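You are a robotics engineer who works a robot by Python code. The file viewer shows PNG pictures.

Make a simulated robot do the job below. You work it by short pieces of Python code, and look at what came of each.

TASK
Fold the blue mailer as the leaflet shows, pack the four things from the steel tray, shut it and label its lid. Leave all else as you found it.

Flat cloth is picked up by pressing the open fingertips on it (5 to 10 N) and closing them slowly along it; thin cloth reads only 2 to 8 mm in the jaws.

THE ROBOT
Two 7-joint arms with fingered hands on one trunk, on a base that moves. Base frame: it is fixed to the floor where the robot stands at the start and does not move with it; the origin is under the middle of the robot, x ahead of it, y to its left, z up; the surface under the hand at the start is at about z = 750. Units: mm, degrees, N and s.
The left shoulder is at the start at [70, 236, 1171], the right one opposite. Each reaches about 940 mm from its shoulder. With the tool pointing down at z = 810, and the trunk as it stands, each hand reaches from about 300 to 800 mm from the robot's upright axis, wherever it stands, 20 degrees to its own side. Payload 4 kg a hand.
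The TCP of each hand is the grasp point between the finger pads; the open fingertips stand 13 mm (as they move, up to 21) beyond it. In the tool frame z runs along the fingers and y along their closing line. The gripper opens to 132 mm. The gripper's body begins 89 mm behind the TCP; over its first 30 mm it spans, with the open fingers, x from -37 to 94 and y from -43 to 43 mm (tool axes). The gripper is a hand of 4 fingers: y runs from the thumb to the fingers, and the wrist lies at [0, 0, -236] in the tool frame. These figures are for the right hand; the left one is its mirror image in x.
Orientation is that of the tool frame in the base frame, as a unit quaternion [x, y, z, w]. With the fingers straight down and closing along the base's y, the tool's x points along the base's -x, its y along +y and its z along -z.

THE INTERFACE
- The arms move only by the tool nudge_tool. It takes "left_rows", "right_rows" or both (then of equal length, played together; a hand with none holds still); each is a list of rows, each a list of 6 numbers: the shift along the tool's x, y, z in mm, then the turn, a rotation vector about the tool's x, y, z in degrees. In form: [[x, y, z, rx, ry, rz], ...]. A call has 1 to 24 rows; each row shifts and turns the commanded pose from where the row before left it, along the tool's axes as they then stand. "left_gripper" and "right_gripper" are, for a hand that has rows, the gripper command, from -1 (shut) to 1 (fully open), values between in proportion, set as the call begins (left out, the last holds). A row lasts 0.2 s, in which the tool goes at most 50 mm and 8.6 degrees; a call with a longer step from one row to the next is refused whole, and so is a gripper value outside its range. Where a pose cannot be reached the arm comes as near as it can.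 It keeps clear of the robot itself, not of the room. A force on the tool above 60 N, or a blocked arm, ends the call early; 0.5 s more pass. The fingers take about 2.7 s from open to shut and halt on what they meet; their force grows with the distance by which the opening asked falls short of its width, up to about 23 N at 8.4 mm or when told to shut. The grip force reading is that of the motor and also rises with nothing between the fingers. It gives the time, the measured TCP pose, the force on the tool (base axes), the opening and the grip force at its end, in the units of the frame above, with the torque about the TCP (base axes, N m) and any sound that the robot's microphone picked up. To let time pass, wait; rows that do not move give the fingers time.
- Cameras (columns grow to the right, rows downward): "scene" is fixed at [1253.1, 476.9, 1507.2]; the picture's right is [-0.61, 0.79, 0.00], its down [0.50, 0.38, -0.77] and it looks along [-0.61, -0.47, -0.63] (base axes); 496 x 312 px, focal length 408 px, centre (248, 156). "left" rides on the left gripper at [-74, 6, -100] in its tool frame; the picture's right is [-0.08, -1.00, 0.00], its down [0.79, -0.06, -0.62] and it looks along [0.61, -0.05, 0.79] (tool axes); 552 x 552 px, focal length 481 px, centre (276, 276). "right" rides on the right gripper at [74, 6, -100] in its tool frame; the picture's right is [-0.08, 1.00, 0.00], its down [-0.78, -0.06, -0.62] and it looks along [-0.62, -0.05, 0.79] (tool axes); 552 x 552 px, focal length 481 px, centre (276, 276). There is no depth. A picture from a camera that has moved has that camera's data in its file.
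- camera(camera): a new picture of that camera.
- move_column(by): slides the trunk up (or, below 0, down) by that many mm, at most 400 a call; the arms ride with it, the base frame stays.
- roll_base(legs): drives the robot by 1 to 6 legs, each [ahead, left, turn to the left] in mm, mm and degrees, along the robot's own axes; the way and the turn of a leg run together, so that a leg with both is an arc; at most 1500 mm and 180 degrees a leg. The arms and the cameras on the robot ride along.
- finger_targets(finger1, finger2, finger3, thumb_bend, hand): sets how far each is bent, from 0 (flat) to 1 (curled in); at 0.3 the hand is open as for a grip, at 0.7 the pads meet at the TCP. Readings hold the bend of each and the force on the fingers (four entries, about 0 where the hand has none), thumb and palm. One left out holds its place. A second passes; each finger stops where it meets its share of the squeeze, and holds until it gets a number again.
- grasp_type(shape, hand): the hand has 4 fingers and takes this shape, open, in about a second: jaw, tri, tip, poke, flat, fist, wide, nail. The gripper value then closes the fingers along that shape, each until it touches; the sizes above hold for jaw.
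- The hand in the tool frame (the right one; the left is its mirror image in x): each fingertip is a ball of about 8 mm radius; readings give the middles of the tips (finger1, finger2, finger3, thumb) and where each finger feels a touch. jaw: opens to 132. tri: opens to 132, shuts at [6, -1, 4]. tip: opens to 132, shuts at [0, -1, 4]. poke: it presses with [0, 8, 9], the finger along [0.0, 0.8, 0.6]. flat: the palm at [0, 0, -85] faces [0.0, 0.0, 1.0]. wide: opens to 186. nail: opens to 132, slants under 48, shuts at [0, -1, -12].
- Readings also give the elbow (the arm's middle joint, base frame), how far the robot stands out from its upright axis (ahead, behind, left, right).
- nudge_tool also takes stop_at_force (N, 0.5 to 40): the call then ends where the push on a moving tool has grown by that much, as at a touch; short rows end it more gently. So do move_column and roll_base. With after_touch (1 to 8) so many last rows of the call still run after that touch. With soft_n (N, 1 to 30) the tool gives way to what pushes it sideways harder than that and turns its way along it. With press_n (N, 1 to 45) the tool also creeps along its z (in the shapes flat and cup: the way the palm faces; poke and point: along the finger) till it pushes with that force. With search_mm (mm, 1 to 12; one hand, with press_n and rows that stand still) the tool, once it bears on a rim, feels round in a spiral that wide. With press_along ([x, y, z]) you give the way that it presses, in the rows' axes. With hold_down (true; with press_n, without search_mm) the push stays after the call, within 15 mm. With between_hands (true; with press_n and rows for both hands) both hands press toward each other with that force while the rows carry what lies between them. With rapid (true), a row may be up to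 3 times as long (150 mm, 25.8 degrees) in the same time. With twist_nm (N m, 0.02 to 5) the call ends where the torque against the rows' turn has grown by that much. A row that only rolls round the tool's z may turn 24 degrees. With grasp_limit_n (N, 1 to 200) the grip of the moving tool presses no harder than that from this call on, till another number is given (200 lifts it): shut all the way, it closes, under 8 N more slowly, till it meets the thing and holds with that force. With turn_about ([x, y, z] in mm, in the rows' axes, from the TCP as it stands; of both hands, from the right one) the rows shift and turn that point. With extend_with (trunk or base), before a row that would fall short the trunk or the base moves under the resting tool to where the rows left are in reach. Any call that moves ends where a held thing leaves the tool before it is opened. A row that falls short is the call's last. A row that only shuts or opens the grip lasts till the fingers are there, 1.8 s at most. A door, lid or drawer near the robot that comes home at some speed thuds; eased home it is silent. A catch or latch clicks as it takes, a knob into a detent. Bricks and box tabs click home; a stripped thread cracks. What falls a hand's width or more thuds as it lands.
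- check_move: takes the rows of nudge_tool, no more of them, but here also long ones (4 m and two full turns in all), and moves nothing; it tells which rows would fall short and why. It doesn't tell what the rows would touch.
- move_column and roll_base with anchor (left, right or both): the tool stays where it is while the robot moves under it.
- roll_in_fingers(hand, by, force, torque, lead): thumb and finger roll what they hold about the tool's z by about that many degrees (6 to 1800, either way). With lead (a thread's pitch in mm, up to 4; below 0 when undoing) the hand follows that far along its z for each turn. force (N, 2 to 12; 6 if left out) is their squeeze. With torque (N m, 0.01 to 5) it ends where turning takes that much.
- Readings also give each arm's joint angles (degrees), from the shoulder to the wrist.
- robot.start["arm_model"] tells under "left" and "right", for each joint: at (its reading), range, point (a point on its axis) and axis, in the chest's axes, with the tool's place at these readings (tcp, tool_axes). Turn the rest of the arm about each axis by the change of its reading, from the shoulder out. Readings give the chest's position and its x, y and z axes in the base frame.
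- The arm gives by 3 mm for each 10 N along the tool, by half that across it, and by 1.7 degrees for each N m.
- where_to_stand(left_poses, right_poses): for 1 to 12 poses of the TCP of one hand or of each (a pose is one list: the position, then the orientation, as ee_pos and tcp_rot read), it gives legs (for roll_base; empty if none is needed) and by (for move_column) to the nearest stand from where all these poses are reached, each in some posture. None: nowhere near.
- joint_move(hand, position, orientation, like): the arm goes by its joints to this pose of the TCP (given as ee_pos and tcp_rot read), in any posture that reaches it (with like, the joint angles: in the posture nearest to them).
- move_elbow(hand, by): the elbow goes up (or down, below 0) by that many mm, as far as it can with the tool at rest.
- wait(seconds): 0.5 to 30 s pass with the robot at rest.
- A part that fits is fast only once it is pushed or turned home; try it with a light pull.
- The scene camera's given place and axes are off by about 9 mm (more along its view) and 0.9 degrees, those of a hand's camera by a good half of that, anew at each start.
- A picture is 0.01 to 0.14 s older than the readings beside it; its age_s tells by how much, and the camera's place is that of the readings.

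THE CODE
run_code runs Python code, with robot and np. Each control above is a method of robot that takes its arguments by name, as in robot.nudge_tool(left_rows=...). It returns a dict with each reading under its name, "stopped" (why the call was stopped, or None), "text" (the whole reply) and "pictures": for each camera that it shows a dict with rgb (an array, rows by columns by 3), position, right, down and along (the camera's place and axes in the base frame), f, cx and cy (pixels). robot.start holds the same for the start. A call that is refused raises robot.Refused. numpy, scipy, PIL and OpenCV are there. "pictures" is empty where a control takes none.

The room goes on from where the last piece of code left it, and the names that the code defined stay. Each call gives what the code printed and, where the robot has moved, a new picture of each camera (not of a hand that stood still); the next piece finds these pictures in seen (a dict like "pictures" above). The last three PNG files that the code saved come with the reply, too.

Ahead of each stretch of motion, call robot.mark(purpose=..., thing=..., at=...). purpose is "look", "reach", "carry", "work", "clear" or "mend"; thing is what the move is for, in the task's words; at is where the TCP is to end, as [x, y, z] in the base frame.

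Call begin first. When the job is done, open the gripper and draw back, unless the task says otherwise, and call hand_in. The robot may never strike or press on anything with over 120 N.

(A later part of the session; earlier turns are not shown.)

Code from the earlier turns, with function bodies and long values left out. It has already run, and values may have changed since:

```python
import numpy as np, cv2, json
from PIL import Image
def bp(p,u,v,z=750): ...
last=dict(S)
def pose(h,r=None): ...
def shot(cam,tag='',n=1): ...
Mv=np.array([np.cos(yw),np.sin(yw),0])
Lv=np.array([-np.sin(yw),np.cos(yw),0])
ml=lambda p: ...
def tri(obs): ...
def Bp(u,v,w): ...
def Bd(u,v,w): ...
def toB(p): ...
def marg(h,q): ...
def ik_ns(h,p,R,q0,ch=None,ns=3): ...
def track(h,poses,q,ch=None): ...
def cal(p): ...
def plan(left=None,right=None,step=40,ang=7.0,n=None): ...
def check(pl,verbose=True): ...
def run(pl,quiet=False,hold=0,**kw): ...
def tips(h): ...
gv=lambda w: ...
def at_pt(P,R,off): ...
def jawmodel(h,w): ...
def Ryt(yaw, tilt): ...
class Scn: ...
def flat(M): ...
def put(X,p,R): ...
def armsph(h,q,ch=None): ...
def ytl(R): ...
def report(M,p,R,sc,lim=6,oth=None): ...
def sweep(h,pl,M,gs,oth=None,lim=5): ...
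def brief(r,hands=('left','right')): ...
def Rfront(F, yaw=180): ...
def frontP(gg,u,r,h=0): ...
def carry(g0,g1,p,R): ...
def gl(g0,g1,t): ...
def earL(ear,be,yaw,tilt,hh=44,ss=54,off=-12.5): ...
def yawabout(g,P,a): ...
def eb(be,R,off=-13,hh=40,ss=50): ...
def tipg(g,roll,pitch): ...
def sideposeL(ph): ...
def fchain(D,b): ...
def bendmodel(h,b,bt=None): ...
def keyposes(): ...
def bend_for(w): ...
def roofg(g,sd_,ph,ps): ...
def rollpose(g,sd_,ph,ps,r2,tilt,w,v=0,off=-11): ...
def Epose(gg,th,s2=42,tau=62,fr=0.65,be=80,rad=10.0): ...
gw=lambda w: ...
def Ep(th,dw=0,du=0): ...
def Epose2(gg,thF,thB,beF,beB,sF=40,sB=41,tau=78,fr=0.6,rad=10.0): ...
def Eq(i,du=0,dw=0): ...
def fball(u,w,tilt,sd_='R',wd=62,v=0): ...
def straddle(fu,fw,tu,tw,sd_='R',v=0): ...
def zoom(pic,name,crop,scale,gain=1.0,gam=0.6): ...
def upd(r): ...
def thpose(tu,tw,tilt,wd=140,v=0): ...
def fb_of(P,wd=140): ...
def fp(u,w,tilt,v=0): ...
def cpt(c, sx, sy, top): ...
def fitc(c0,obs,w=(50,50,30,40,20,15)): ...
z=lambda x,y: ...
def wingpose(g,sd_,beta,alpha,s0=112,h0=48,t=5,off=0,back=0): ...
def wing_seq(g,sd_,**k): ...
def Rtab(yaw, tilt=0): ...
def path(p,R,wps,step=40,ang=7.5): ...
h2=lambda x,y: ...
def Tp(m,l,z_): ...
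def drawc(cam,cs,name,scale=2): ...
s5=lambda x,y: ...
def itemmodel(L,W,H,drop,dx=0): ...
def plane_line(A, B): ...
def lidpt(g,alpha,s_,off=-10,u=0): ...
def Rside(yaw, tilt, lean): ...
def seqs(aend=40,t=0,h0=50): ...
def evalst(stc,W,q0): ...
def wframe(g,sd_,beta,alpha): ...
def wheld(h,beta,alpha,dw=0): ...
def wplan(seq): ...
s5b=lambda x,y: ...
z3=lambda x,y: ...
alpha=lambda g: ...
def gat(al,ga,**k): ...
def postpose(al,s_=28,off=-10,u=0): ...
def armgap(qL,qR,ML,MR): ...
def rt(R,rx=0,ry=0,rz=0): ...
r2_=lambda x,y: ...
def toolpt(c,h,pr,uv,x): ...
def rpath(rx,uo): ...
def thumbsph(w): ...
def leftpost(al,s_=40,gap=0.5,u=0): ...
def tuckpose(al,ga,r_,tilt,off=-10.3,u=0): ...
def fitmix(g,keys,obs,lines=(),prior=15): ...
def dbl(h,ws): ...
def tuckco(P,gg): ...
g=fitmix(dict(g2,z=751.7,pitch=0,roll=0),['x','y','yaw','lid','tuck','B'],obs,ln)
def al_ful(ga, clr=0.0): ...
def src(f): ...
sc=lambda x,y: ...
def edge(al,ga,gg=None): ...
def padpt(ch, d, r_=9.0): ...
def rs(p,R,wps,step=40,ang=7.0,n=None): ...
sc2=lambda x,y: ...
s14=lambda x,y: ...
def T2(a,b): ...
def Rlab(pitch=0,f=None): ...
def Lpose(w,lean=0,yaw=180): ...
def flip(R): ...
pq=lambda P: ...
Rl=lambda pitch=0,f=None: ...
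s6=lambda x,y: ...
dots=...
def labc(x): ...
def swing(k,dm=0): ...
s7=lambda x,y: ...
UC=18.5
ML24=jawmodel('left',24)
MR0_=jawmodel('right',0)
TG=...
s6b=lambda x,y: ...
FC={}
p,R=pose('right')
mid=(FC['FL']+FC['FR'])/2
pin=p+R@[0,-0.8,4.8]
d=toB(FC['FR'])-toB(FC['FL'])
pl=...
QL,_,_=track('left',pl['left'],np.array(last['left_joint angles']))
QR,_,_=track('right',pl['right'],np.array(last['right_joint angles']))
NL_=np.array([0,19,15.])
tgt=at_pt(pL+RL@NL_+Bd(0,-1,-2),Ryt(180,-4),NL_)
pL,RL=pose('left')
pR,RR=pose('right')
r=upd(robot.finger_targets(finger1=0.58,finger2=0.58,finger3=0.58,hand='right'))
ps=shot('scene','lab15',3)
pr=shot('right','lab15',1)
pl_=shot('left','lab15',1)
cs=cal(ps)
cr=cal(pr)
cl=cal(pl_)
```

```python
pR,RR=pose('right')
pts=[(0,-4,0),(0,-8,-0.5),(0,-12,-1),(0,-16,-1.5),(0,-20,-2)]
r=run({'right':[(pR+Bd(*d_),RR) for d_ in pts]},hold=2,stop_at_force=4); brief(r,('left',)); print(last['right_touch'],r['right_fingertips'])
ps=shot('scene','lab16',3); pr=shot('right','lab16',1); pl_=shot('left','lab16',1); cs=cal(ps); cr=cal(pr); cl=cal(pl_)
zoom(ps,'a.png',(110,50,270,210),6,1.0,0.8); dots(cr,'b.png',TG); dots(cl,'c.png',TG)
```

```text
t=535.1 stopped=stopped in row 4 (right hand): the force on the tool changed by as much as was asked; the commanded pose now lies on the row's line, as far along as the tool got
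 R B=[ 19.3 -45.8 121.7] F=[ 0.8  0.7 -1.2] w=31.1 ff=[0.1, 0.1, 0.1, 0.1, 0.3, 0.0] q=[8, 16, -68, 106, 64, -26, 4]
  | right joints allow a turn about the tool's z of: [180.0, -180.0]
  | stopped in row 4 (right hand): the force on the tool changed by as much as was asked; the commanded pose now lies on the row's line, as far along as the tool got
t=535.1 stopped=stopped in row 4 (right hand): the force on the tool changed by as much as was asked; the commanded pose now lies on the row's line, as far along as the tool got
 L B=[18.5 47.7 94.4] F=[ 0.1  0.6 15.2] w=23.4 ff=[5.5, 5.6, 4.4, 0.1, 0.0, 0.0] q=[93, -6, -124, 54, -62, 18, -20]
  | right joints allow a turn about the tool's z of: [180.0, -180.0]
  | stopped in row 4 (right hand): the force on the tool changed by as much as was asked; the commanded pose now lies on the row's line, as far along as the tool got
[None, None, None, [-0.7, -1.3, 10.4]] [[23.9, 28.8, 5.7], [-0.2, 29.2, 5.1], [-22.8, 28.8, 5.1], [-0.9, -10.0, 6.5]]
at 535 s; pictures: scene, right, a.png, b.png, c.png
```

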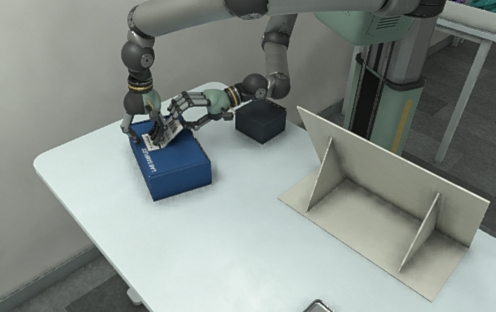

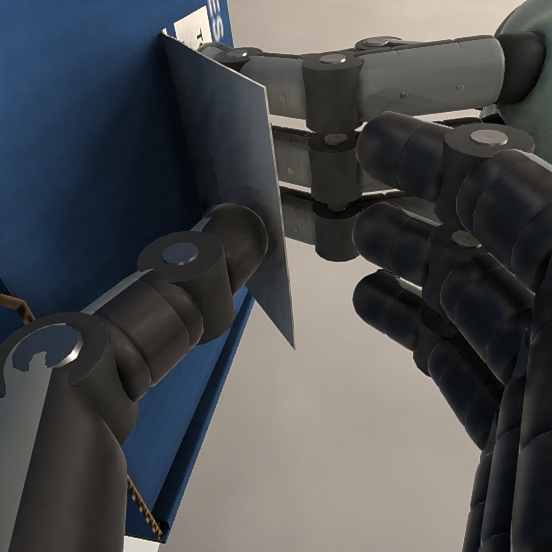

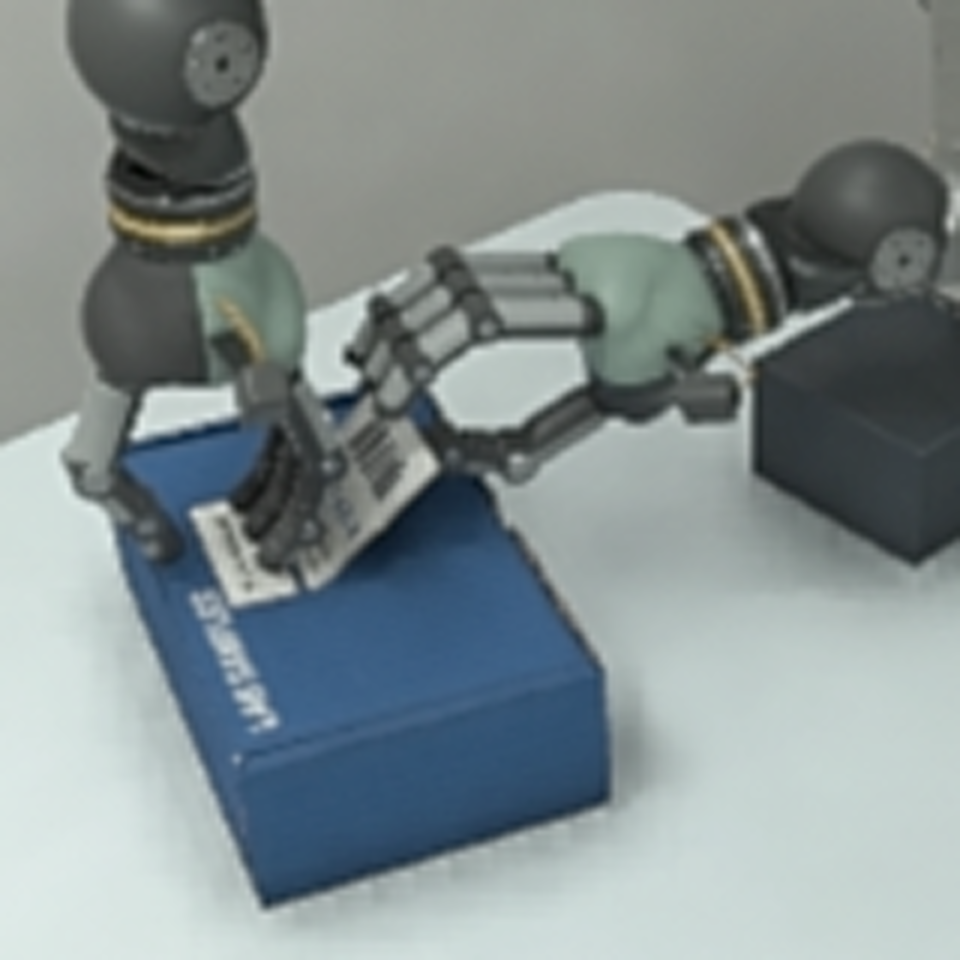

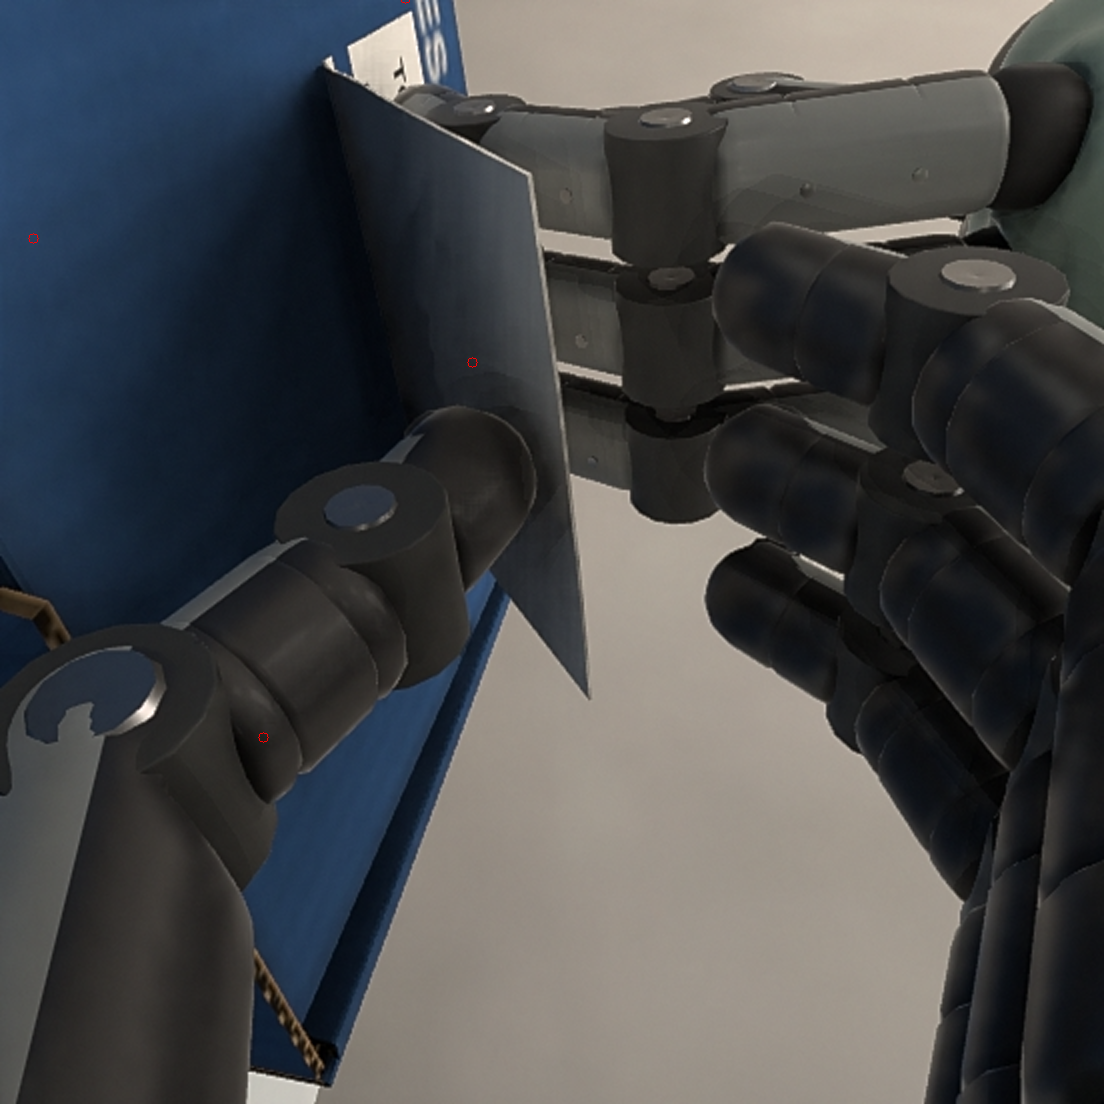

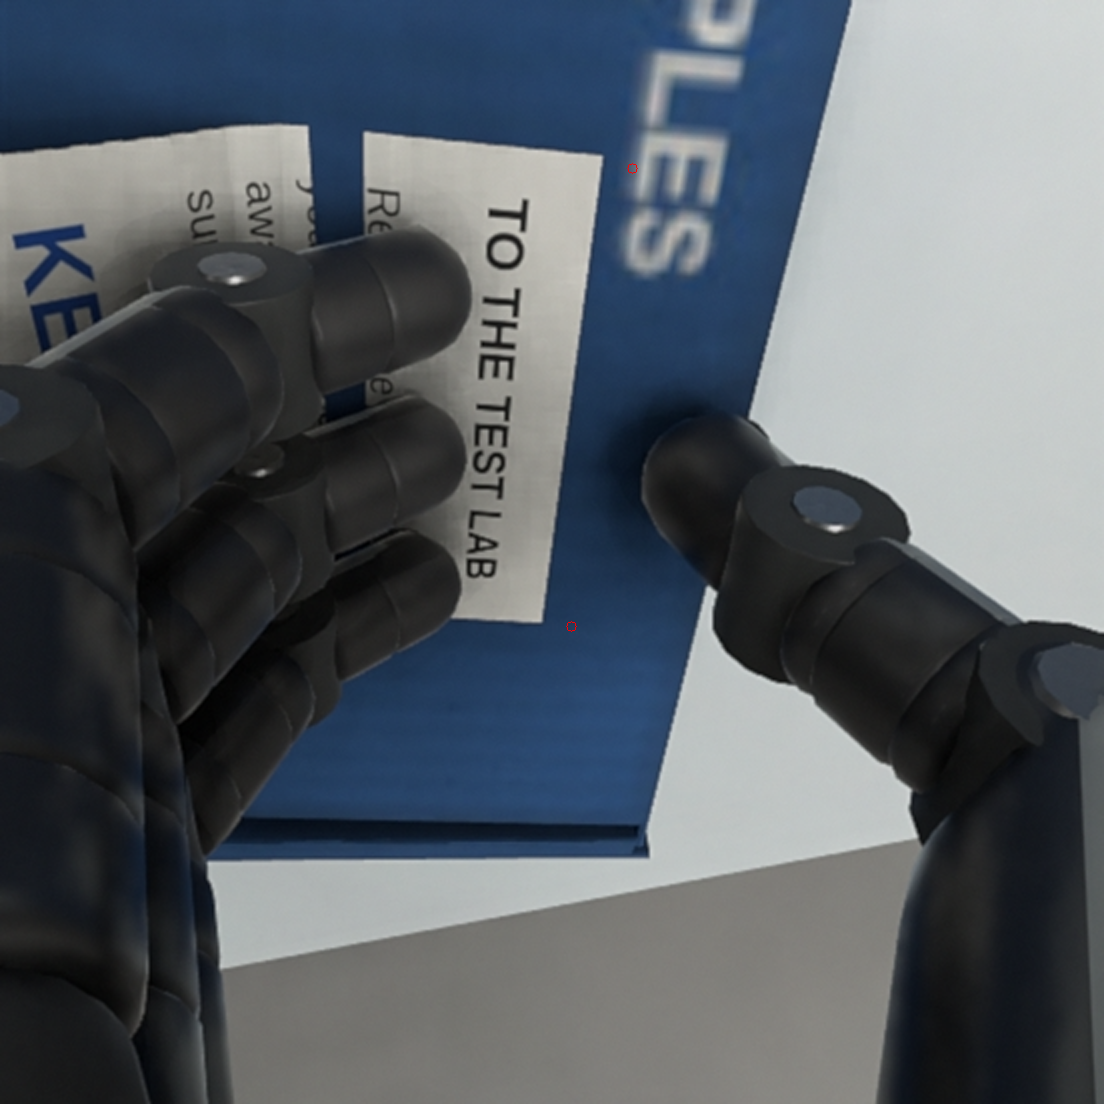

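```python
TB14=np.array([0,-16.5,4.]); MR14=jawmodel('right',14)
pR,RR=pose('right'); print('ball',toB(pR+RR@[0,-10,6.5]).round(1))
seq=[(-41.5,109,20),(-43,104,33),(-46,97,48),(-48,93,62)]
wps=[at_pt(Bp(19.5,v,w),Ryt(0,90-a),TB14) for v,w,a in seq]
pull=[at_pt(Bp(19.5,v,w),Ryt(0,90-a),TB14) for v,w,a in ((-58,94,64),(-72,97,64))]
pl=plan(right=wps+pull,step=8,ang=5)
qL=np.array(last['left_joint angles']); QR,E,C=track('right',pl['right'],np.array(last['right_joint angles']))
print('gap',[round(armgap(qL,b,ML24,MR14)) for b in QR],[round(marg('right',b)) for b in QR])
oth=put(flat(ML24)[0],*pose('left'))
sweep('right',pl,MR14,g,oth,4)
check(pl)
```

```text
ball [ 19.  -41.7 110.5]
gap [16, 13, 11, 10, 11, 11, 10, 8, 6, 3, 10, 18, 25] [22, 23, 23, 22, 20, 16, 9, 4, 6, 12, 16, 15, 14]
   0 [ 19. -42. 125.] {'other': 18}
   1 [ 19. -39. 125.] {'other': 14}
   2 [ 19. -38. 122.] {'other': 13}
   3 [ 19. -37. 120.] {'other': 11}
   4 [ 19. -37. 117.] {'other': 11}
   5 [ 19. -37. 114.] {'other': 11}
   6 [ 19. -36. 111.] {'other': 11}
   7 [ 19. -36. 109.] {'other': 9}
   8 [ 20. -36. 107.] {'other': 7}
   9 [ 20. -36. 104.] {'other': 5}
   10 [ 20. -43. 105.] {'other': 12}
   11 [ 20. -51. 106.] {'other': 19}
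n 13 | every row is in reach
   right err 0.0 q [  29.   12.  -62.  107.   60. -101.   -2.] clear wall/stand/disp/table [265. 193.  40. 110.]
at 535 s; pictures: scene
```

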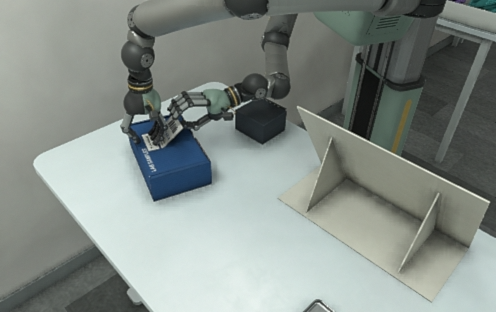

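```python
seq=[(-42,109,20),(-45,104,33),(-50,97.5,46),(-54,94,57),(-62,94,62),(-72,96,64)]
wps=[at_pt(Bp(19.5,v,w),Ryt(0,90-a),TB14) for v,w,a in seq]
pl=plan(right=wps,step=6,ang=5)
QR,E,C=track('right',pl['right'],np.array(last['right_joint angles']))
print('gap',[round(armgap(qL,b,ML24,MR14)) for b in QR])
if check(pl):
    robot.mark(purpose='clear',thing='label (peel the thumb off it)',at=wps[-1][0].round().tolist())
    r=run(pl,right_gripper=gv(14),stop_at_force=5); brief(r,('left',)); print(last['right_touch'],r['right_fingertips'],toB(tips('right')[3]).round(1))
    ps=shot('scene','lab17',3); pr=shot('right','lab17',1); pl_=shot('left','lab17',1); cs=cal(ps); cr=cal(pr); cl=cal(pl_)
    zoom(ps,'a.png',(110,50,270,210),6,1.0,0.8); dots(cr,'b.png',TG); dots(cl,'c.png',TG)
```

```text
gap [17, 14, 13, 12, 13, 14, 14, 14, 12, 16, 20, 25]
n 12 | every row is in reach
   right err 0.0 q [  30.   12.  -63.  106.   64. -101.   -4.] clear wall/stand/disp/table [263. 193.  40. 110.]
t=538.1 stopped=None
 R B=[ 21.7 -59.5 108.7] F=[-0.1 -1.1 -0.4] w=14.2 ff=[0.1, 0.0, 0.0, 0.0, 0.1, 0.0] q=[32, 13, -67, 107, 67, -103, -4]
  | right joints allow a turn about the tool's z of: [180.0, -240.0]
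t=538.1 stopped=None
 L B=[18.4 46.9 94.3] F=[-1.1 -1.  15.3] w=24.5 ff=[4.4, 6.6, 3.8, 0.0, 0.1, 0.0] q=[93, -6, -124, 54, -62, 18, -20]
  | right joints allow a turn about the tool's z of: [180.0, -240.0]
None [[23.3, 14.3, 4.8], [0.6, 14.7, 4.7], [-22.9, 14.4, 4.4], [-0.3, -16.8, 4.3]] [ 22.  -72.7  97.6]
at 538 s; pictures: scene, right, a.png, b.png, c.png
```

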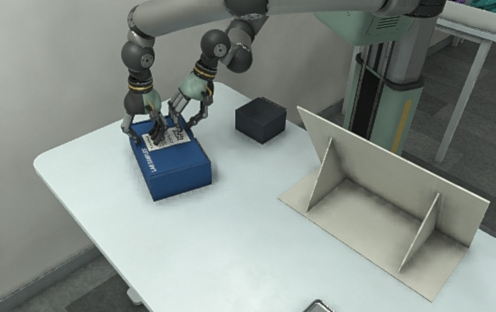

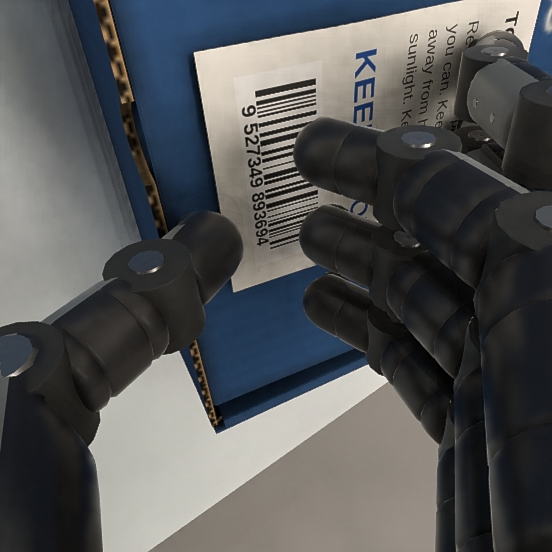

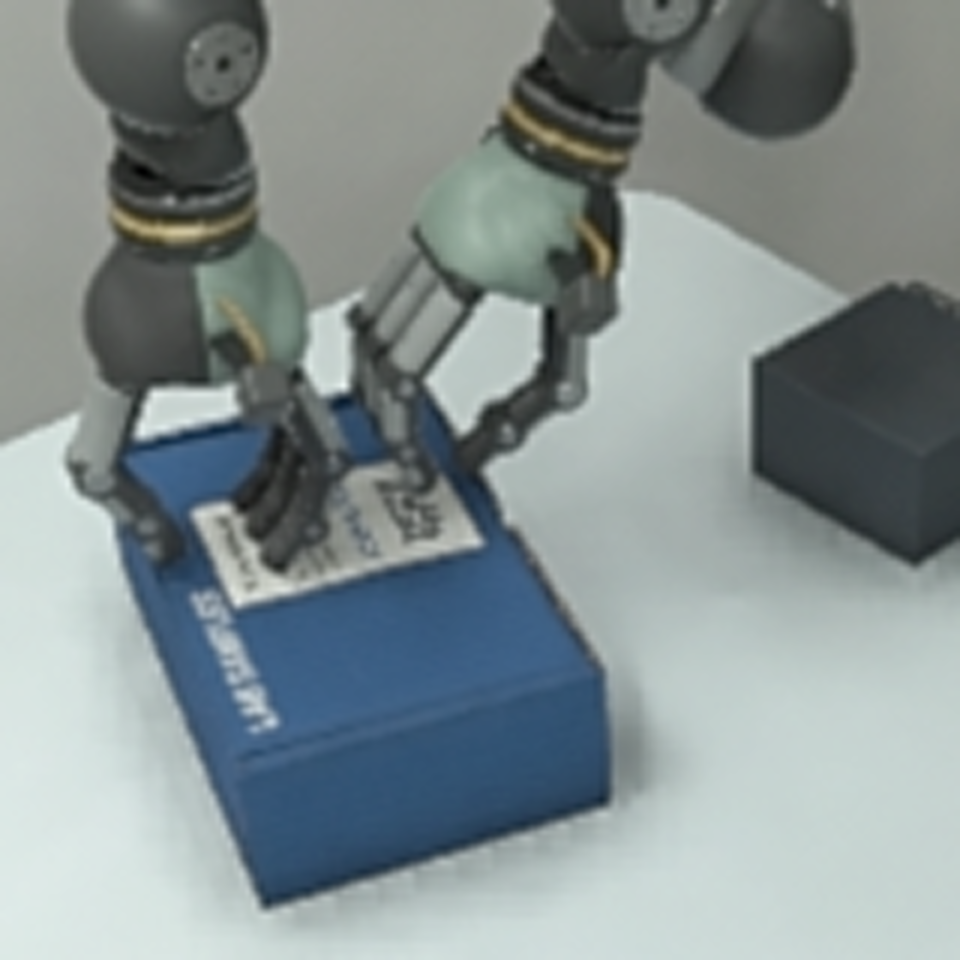

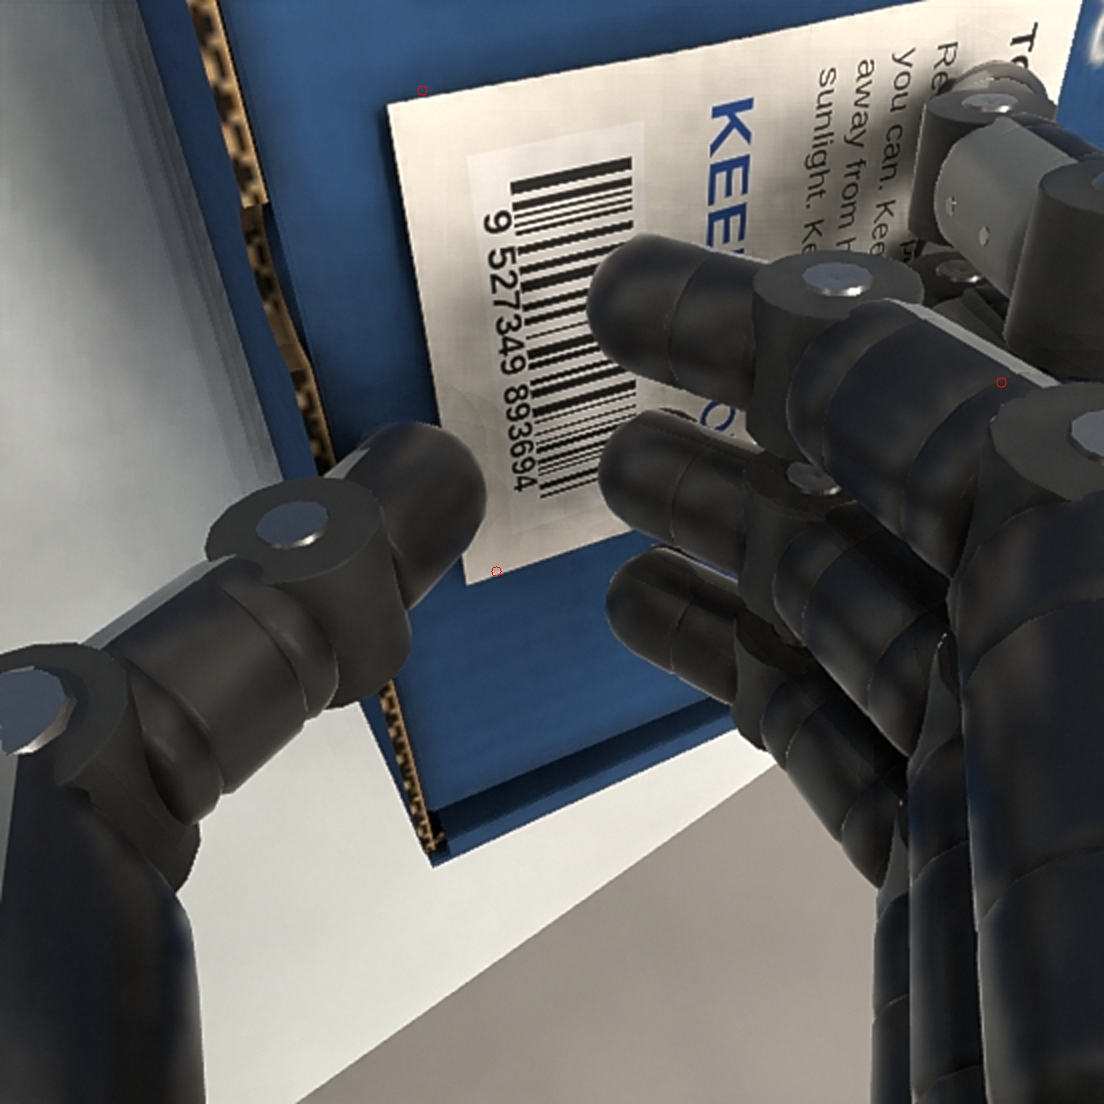

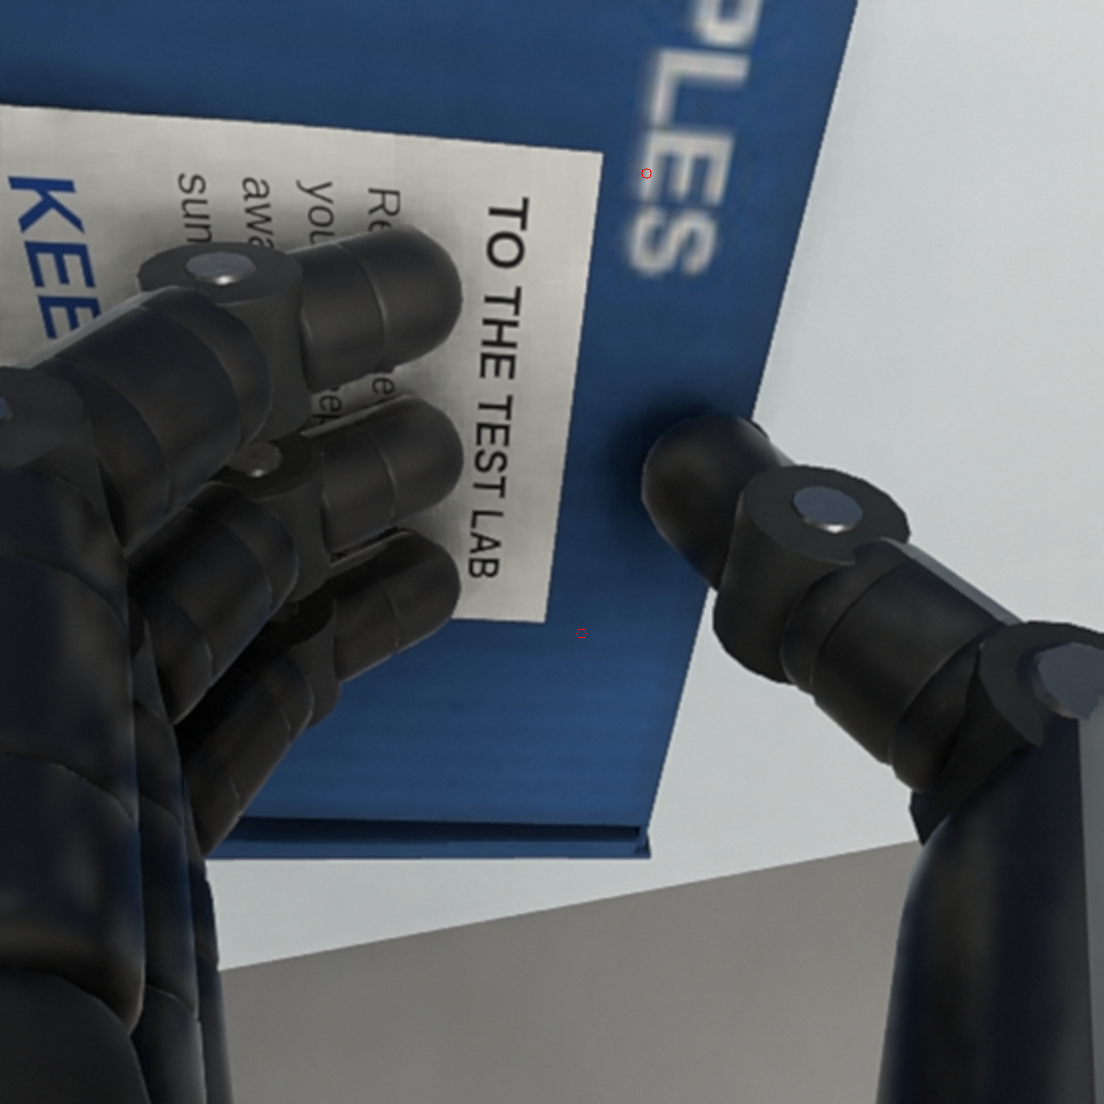

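```python
FB14=np.array([0,14.5,4.7])
pR,RR=pose('right'); print(toB(pR+RR@FB14).round(1))
wps=[at_pt(Bp(20,-78,106),Ryt(0,90-57),FB14),at_pt(Bp(19,-97,84),Ryt(0,90-46),FB14),at_pt(Bp(18.5,-96,58),Ryt(0,90-35),FB14),at_pt(Bp(18.5,-92,52),Ryt(0,90-33),FB14)]
pl=plan(right=wps,step=18,ang=6)
sweep('right',pl,MR14,g,None,6)
QR,E,C=track('right',pl['right'],np.array(last['right_joint angles']))
RW=Ryt(180,-4); NLc=np.array([0,19,15.])
for u_ in (7,18.5,30):
    P=at_pt(Bp(u_,-59,78.3),RW,NLc); q,e=ik_ns('left',*P,qL); print(u_,e,'gap',armgap(q,QR[-1],ML24,MR14).round())
if check(pl):
    robot.mark(purpose='reach',thing='front wall of the blue mailer (steady it)',at=wps[-1][0].round().tolist())
    r=run(pl); print([toB(t).round(1) for t in tips('right')],last['right_touch'])
```

```text
[ 21.8 -44.4 110.7]
   4 [  19. -109.   58.] {'f1/F': 6, 'f2/F': 6, 'f3/F': 6}
   5 [  18. -104.   42.] {'f1/F': 1, 'f1/tuck': 5, 'f2/F': 1, 'f2/tuck': 5, 'f3/F': 1, 'f3/tuck': 5, 'body/disp': 1}
7 0.07508947852524633 gap 26.0
18.5 0.05195769939054304 gap 25.0
30 0.035026099322540444 gap 26.0
n 6 | every row is in reach
   right err 2.0 q [  67.    8. -146.  105.   84.  -85.   59.] clear wall/stand/disp/table [172. 173.   2.  51.]
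t=539.8 stopped=None
 R B=[  17.8 -100.2   39.9] F=[-1.3 -4.   1.7] w=14.1 ff=[0.7, 1.7, 1.6, 0.0, 0.1, 0.0] q=[67, 7, -148, 104, 85, -86, 59]
  | right joints allow a turn about the tool's z of: [0.0, 0.0]
[array([ -4.9, -88.6,  49. ]), array([ 17.7, -88.3,  48.7]), array([ 41.2, -88.9,  47.7]), array([  18. , -105.7,   23.5])] [[23.2, 18.9, 11.6], [0.3, 17.9, 11.1], [-22.3, 17.5, 11.5], None]
at 540 s; pictures: scene, right
```

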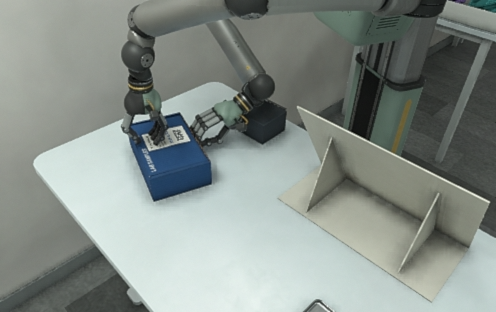

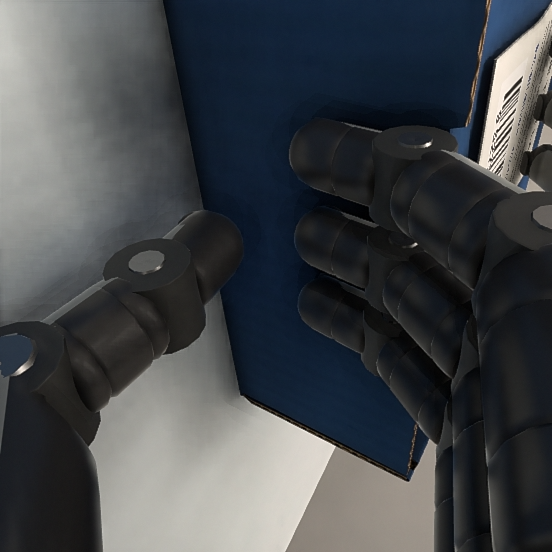

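```python
def dreal(X):
    Q=np.stack([X[:,:3]@Mv,X[:,:3]@Lv,X[:,2]],1); lo_=np.array([329,-108,750.]); hi_=np.array([446,18,824.])
    return (np.linalg.norm(np.maximum(0,np.maximum(lo_-Q,Q-hi_)),axis=1)-X[:,3]).min()
qR=np.array(last['right_joint angles']); print('disp clearance hand',dreal(put(flat(MR14)[0],*pose('right'))).round(),'arm',dreal(armsph('right',qR)).round(),ml(np.array(last['right_elbow'])).round())
ps=shot('scene','lab18',3); zoom(ps,'a.png',(225,85,300,150),14,1.0,0.8)
robot.mark(purpose='work',thing='label (smooth it down)',at=at_pt(Bp(UC,-58,78.3),RW,NLc)[0].round().tolist())
pL,RL=pose('left'); n0=toB(pL+RL@NLc); print(n0.round(1))
rows=[(RL.T@Bd(0,-1,0)*d_).round(2).tolist()+[0,0,0] for d_ in [0,4]+[(n0[1]+57-4)/8]*8+[0]]
r=upd(robot.nudge_tool(left_rows=rows,press_n=7)); brief(r)
pL,RL=pose('left'); print([toB(pL+RL@x).round(1) if x else None for x in (last['left_touch'] or [])])
```

```text
disp clearance hand 22.0 arm 53.0 [ 408. -265. 1102.]
[18.6 30.2 77.9]
t=542.3 stopped=None
 L B=[ 18.2 -38.   92.2] F=[-0.7  1.6  8.6] w=23.7 ff=[2.7, 2.4, 2.6, 0.0, 0.1, 0.0] q=[95, 2, -117, 80, -64, 5, -6]
 R B=[  18.7 -100.8   39.6] F=[ 0.5 -5.5 -0.2] w=14.3 ff=[0.5, 1.3, 3.3, 0.0, 0.0, 0.0] q=[68, 6, -149, 104, 86, -86, 60]
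  | left joints allow a turn about the tool's z of: [180.0, -190.0]
[array([ -4.8, -55.8,  76.1]), array([ 18.6, -56.6,  75.4]), array([ 41.1, -56. ,  76.2]), None]
at 542 s; pictures: scene, left, a.png
```

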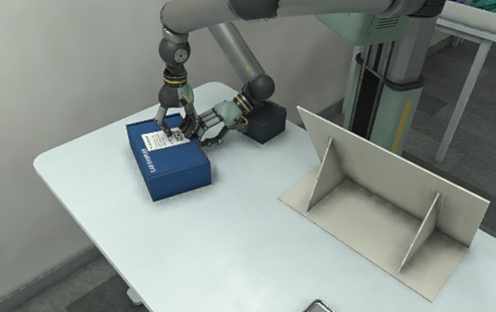

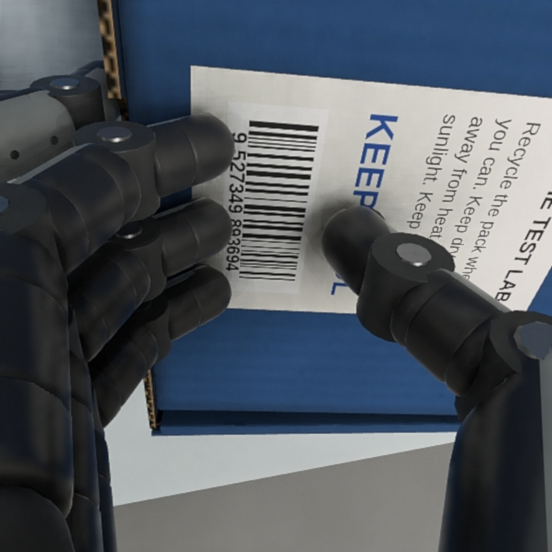

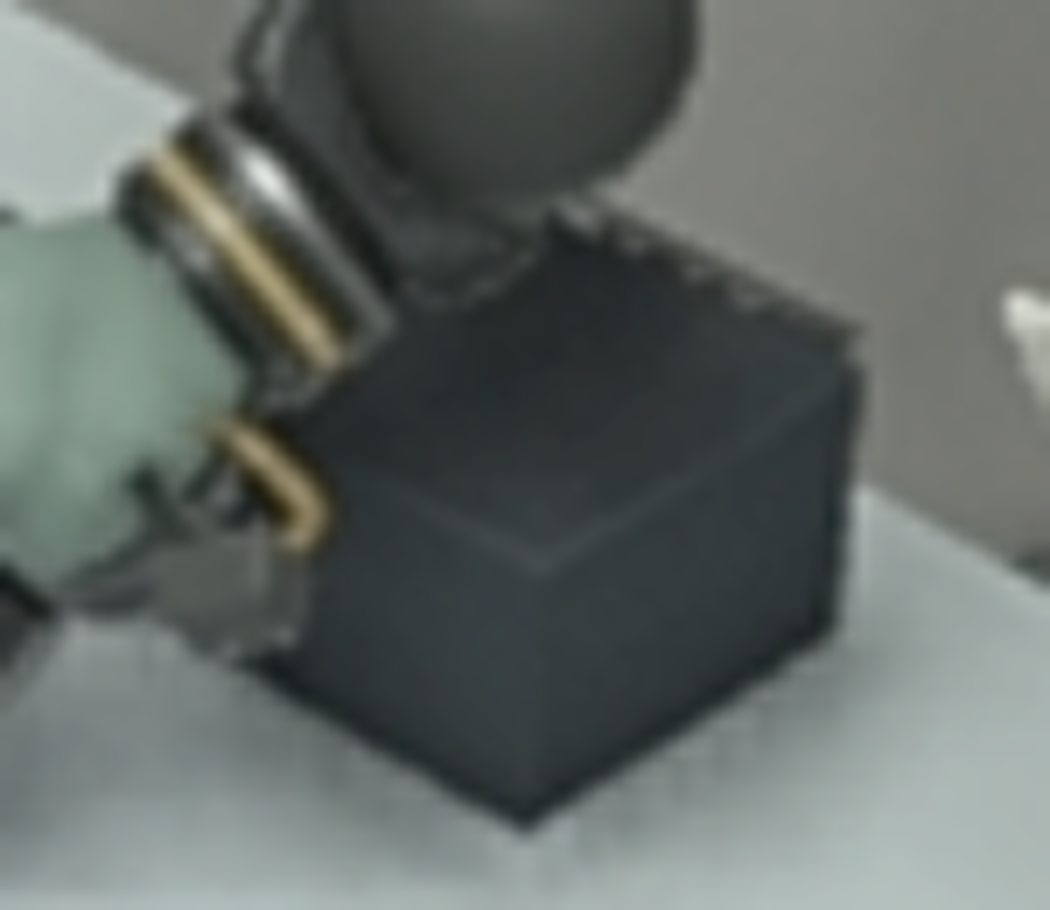

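```python
cl=cal(dict(seen['left'],cam='left'))
print('NL',toB(bp(cl,191,66,751.7+76.3)).round(1),'edges',toB(bp(cl,551,102,751.7+77)).round(1),toB(bp(cl,232,308,751.7+76.3)).round(1),'front wall',toB(bp(cl,104,3,751.7+77)).round(1),toB(bp(cl,153,425,751.7+77)).round(1))
def stroke(u_,v0=49.5,v1=-57):
    pL,RL=pose('left'); n0=toB(pL+RL@NLc)
    wps=[at_pt(Bp(*x),RW,NLc) for x in ((n0[0],n0[1]+8,88),((n0[0]+u_)/2,0,92),(u_,v0-6,88),(u_,v0,79.5))]
    r=run(plan(left=wps,step=24),quiet=True)
    pL,RL=pose('left'); n1=toB(pL+RL@NLc)
    rows=[(RL.T@Bd(*d_)).round(2).tolist()+[0,0,0] for d_ in [(u_-n1[0],v0-n1[1],-1.5),(0,0,0),(0,0,0)]+[(0,(v1-v0)/9,-0.2)]*9+[(0,0,0)]]
    r=upd(robot.nudge_tool(left_rows=rows,press_n=7)); brief(r)
    pL,RL=pose('left'); print(n1.round(1),[toB(pL+RL@x).round(1) if x else None for x in (last['left_touch'] or [])])
stroke(7.0)
pl_=shot('left','lab19',1); Image.fromarray(pl_['rgb']).save('b.png')
```

```text
NL [-23.2 -61.   76.3] edges [-20.8  28.7  77. ] [ 51.9 -49.4  76.3] front wall [-34.8 -78.7  77. ] [115.9 -79.3  77. ]
t=546.9 stopped=None
 L B=[  7.7 -35.1  92.7] F=[0.6 2.8 7.9] w=24.7 ff=[2.4, 2.4, 3.0, 0.0, 0.1, 0.0] q=[94, 4, -116, 80, -65, 4, -8]
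 R B=[  19.5 -100.5   38.2] F=[-0.2  0.4  0. ] w=14.4 ff=[0.1, 0.0, 0.0, 0.0, 0.1, 0.1] q=[67, 7, -148, 104, 86, -86, 59]
  | left joints allow a turn about the tool's z of: [180.0, -190.0]
[ 7.5 47.  77.7] [array([-14.6, -55.8,  76.3]), array([  8.4, -54.5,  76.7]), array([ 31.5, -54.9,  76.2]), None]
at 547 s; pictures: scene, left, b.png
```

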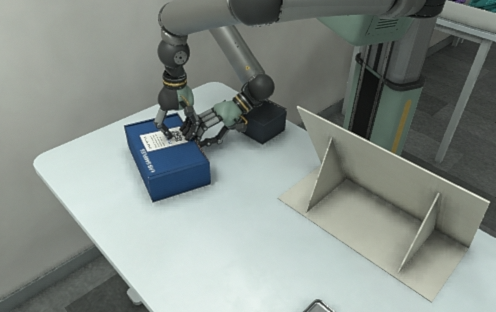

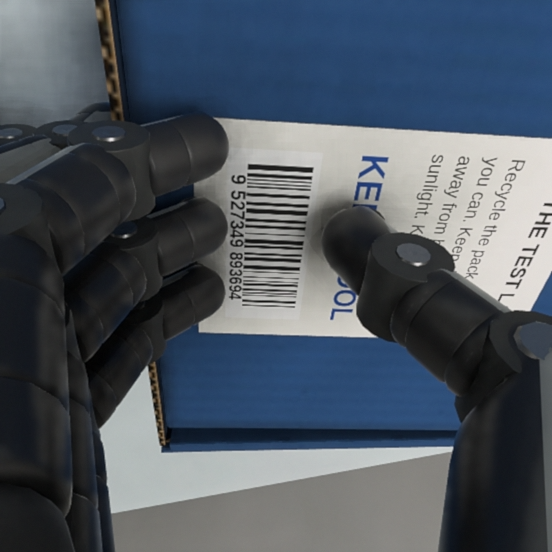

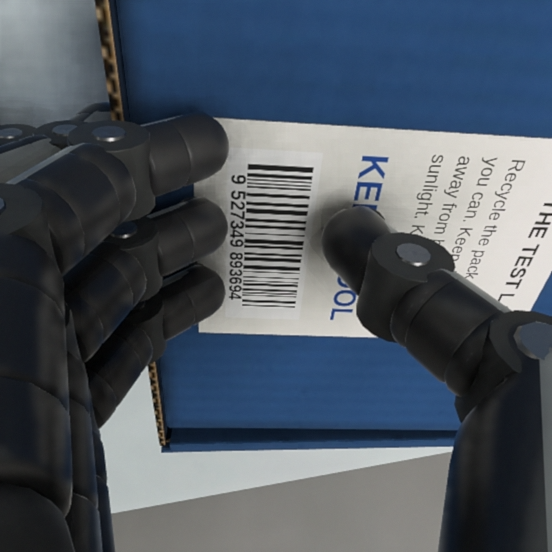

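```python
cl=cal(pl_)
NR=toB(bp(cl,198,332,751.7+76.3)); print('NR',NR.round(1),'left edge',toB(bp(cl,225,118,751.7+76.3)).round(1),toB(bp(cl,551,137,751.7+77)).round(1),'front wall',toB(bp(cl,101,3,751.7+77)).round(1),toB(bp(cl,164,443,751.7+77)).round(1))
dv=float(np.clip(NR[1]+61.5,0,5))
stroke(29.0,49.5+dv,-58+dv)
pl_=shot('left','lab20',1); Image.fromarray(pl_['rgb']).save('b.png')
```

```text
NR [ 52.2 -58.3  76.3] left edge [-22.4 -50.3  76.3] [-22.4  35.   77. ] front wall [-45.7 -76.5  77. ] [117.7 -73.8  77. ]
t=551.5 stopped=None
 L B=[ 28.3 -33.   91. ] F=[-0.9  2.4  8.3] w=25.0 ff=[2.5, 2.7, 2.9, 0.1, 0.0, 0.0] q=[92, 1, -114, 76, -67, 4, -9]
 R B=[  19.4 -100.4   38.2] F=[-0.3 -0.4  0.3] w=14.4 ff=[0.1, 0.0, 0.0, 0.1, 0.1, 0.0] q=[67, 7, -148, 104, 86, -86, 59]
  | left joints allow a turn about the tool's z of: [180.0, -190.0]
[28.5 47.5 78.8] [array([  4.4, -53.1,  74.3]), array([ 28.4, -52.8,  74.6]), array([ 50.7, -53.2,  75.6]), None]
at 551 s; pictures: scene, left, b.png
```

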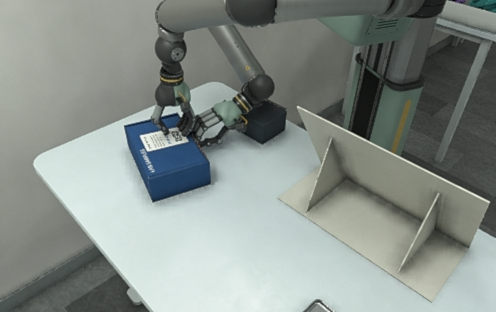

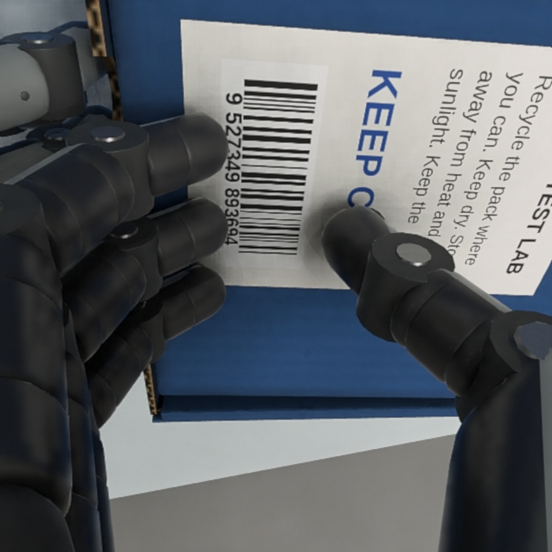

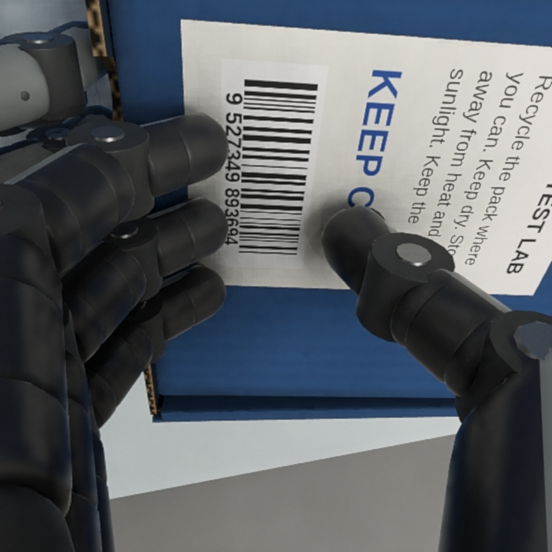

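```python
pR,RR=pose('right'); pL,RL=pose('left')
wl=[(pL+Bd(0,2,25),RL),(pL+Bd(-5,20,90),RL),(Bp(15,10,250),Ryt(180,-4))]
wr=[(pR+Bd(0,-6,10),RR),(pR+Bd(0,-14,70),Ryt(0,52)),(Bp(25,-150,200),Ryt(0,48))]
pl=plan(left=wl,right=wr,n=8)
QL,_,_=track('left',pl['left'],np.array(last['left_joint angles'])); QR,E,C=track('right',pl['right'],np.array(last['right_joint angles']))
Ms=[(jawmodel('left',min(24+10*i,90)),jawmodel('right',min(14+10*i,90))) for i in range(8)]
print('gap',[round(armgap(a,b,*m_)) for a,b,m_ in zip(QL,QR,Ms)],'err',E.round(),'marg',[round(marg('right',q)) for q in QR])
for (p,R),m_,q in zip(pl['right'],Ms,QR): print(toB(p).round(),{k:v for k,v in report(m_[1],p,R,Scn(g),5).items() if 'disp' not in k},dreal(put(flat(m_[1])[0],p,R)).round(),dreal(armsph('right',q)).round())
check(pl)
```

```text
gap [36, 35, 35, 35, 38, 42, 47, 54] err [4. 3. 0. 0. 0. 0. 0. 0.] marg [0, 0, 2, 5, 7, 10, 9, 6]
[  19. -108.   58.] {'f3/F': 5} 31.0 75.0
[  19. -111.   79.] {} 49.0 101.0
[  19. -113.  100.] {} 61.0 126.0
[  20. -119.  120.] {} 69.0 150.0
[  21. -127.  140.] {} 75.0 173.0
[  23. -135.  160.] {} 84.0 196.0
[  24. -142.  180.] {} 95.0 218.0
[  25. -150.  200.] {} 103.0 241.0
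n 8 | right hand would fall short: row 1 (row 1: joint 3, 5 at its end (1 is at the shoulder); short by 23.0 mm and 0.0 degrees; another posture of the arm reaches the last pose; with extend_with the robot looks for a place from which the rows are in reach)
   left err 0.0 q [ 113.   -0. -120.   74.  -67.   26.  -10.] clear wall/stand/disp/table [398. 183. 198. 163.]
   right err 4.0 q [  81.   22. -128.  138.   55. -104.   68.] clear wall/stand/disp/table [150. 158.  18.  68.]
at 551 s; pictures: scene
```

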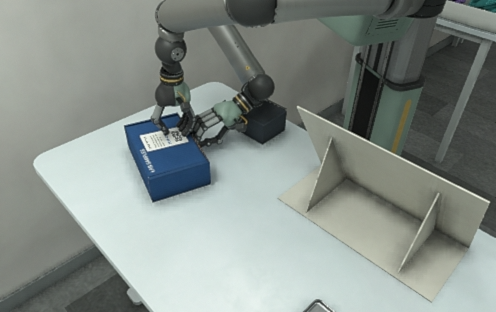

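```python
print(np.degrees(np.arcsin(-RR[2,2])).round(1))
for name,wr in (('pitch',[(pR+Bd(0,-5,12),Ryt(0,50)),(pR+Bd(0,-12,60),Ryt(0,36)),(Bp(25,-135,200),Ryt(0,20))]),
                ('yaw+',[(pR+Bd(0,-9,12),Ryt(6,52)),(pR+Bd(0,-20,60),Ryt(20,40)),(Bp(25,-140,200),Ryt(40,25))]),
                ('yaw-',[(pR+Bd(0,-9,12),Ryt(-6,52)),(pR+Bd(0,-20,60),Ryt(-15,40)),(Bp(25,-140,200),Ryt(-20,25))])):
    pl=plan(left=wl,right=wr,n=10); print(name)
    QL,_,_=track('left',pl['left'],np.array(last['left_joint angles'])); QR,E,C=track('right',pl['right'],np.array(last['right_joint angles']))
    Ms=[(jawmodel('left',min(24+10*i,80)),jawmodel('right',min(14+10*i,80))) for i in range(10)]
    print('gap',[round(armgap(a,b,*m_)) for a,b,m_ in zip(QL,QR,Ms)],'err',E.round(),'marg',[round(marg('right',q)) for q in QR])
    print([{k:v for k,v in report(m_[1],p,R,Scn(g),5).items() if 'disp' not in k} for (p,R),m_ in zip(pl['right'],Ms)])
    check(pl)
```

```text
33.1
pitch
gap [36, 36, 33, 30, 27, 23, 21, 24, 30, 41] err [ 0.  0.  0.  0.  0.  0.  0.  0.  0. 20.] marg [13, 24, 28, 25, 24, 20, 13, 6, 1, 0]
[{'f1/F': 0, 'f1/tuck': 4, 'f2/F': 0, 'f2/tuck': 4, 'f3/F': 0, 'f3/tuck': 4}, {'f1/F': -1, 'f1/tuck': 3, 'f2/F': -1, 'f2/tuck': 3, 'f3/F': -1, 'f3/tuck': 3}, {'f1/F': -2, 'f1/lid': 2, 'f1/tuck': 1, 'f2/F': -2, 'f2/lid': 2, 'f2/tuck': 1, 'f3/F': -2, 'f3/lid': 2, 'f3/tuck': 1}, {}, {}, {}, {}, {}, {}, {}]
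n 10 | right hand would fall short: row 10 (row 10: joint 6 at its end (1 is at the shoulder); short by 22.0 mm and 3.0 degrees; another posture of the arm reaches the last pose; with extend_with the robot looks for a place from which the rows are in reach)
   left err 0.0 q [ 114.   -0. -121.   75.  -66.   27.  -10.] clear wall/stand/disp/table [398. 182. 196. 159.]
   right err 20.0 q [  14.    8.  -40.  129.    7. -114.   30.] clear wall/stand/disp/table [162. 173.  14.  59.]
yaw+
gap [37, 37, 34, 31, 29, 24, 22, 25, 31, 38] err [0. 0. 0. 0. 0. 0. 0. 0. 0. 4.] marg [15, 27, 23, 20, 19, 5, 2, 3, 3, 0]
[{'f2/F': 4, 'f3/F': 2}, {'f2/F': 4, 'f3/F': 1, 'f3/tuck': 5}, {'f3/F': 3}, {}, {}, {}, {}, {}, {}, {}]
n 10 | right hand would fall short: row 7 (row 7: the arm would meet the robot's body; short by 15.0 mm and 3.0 degrees; another posture of the arm reaches the last pose; with extend_with the robot looks for a place from which the rows are in reach)
   left err 0.0 q [ 114.   -0. -121.   75.  -66.   27.  -10.] clear wall/stand/disp/table [398. 182. 196. 159.]
   right err 4.0 q [  -1.  -22.  -12.  132.  -18. -114.  -22.] clear wall/stand/disp/table [127. 179.  11.  59.]
yaw-
gap [38, 40, 37, 34, 32, 29, 26, 28, 33, 43] err [ 0.  0.  0.  0.  0.  0.  0.  0. 10. 28.] marg [3, 8, 15, 16, 13, 9, 4, 1, 0, 0]
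[{'f1/F': 1, 'f1/tuck': 5, 'f2/F': 2, 'f3/F': 3}, {'f1/F': 1, 'f1/tuck': 4, 'f2/F': 3}, {'f1/F': 0, 'f1/lid': 4, 'f1/tuck': 3, 'f2/F': 3}, {}, {}, {}, {}, {}, {}, {}]
n 10 | right hand would fall short: row 9, 10 (row 9: joint 6 at its end (1 is at the shoulder); short by 17.0 mm and 3.0 degrees; another posture of the arm reaches the last pose; with extend_with the robot looks for a place from which the rows are in reach)
   left err 0.0 q [ 114.   -0. -121.   75.  -66.   27.  -10.] clear wall/stand/disp/table [398. 182. 196. 159.]
   right err 28.0 q [  16.   11.  -44.  130.   -6. -114.   64.] clear wall/stand/disp/table [182. 164.  10.  56.]
at 551 s; pictures: scene
```

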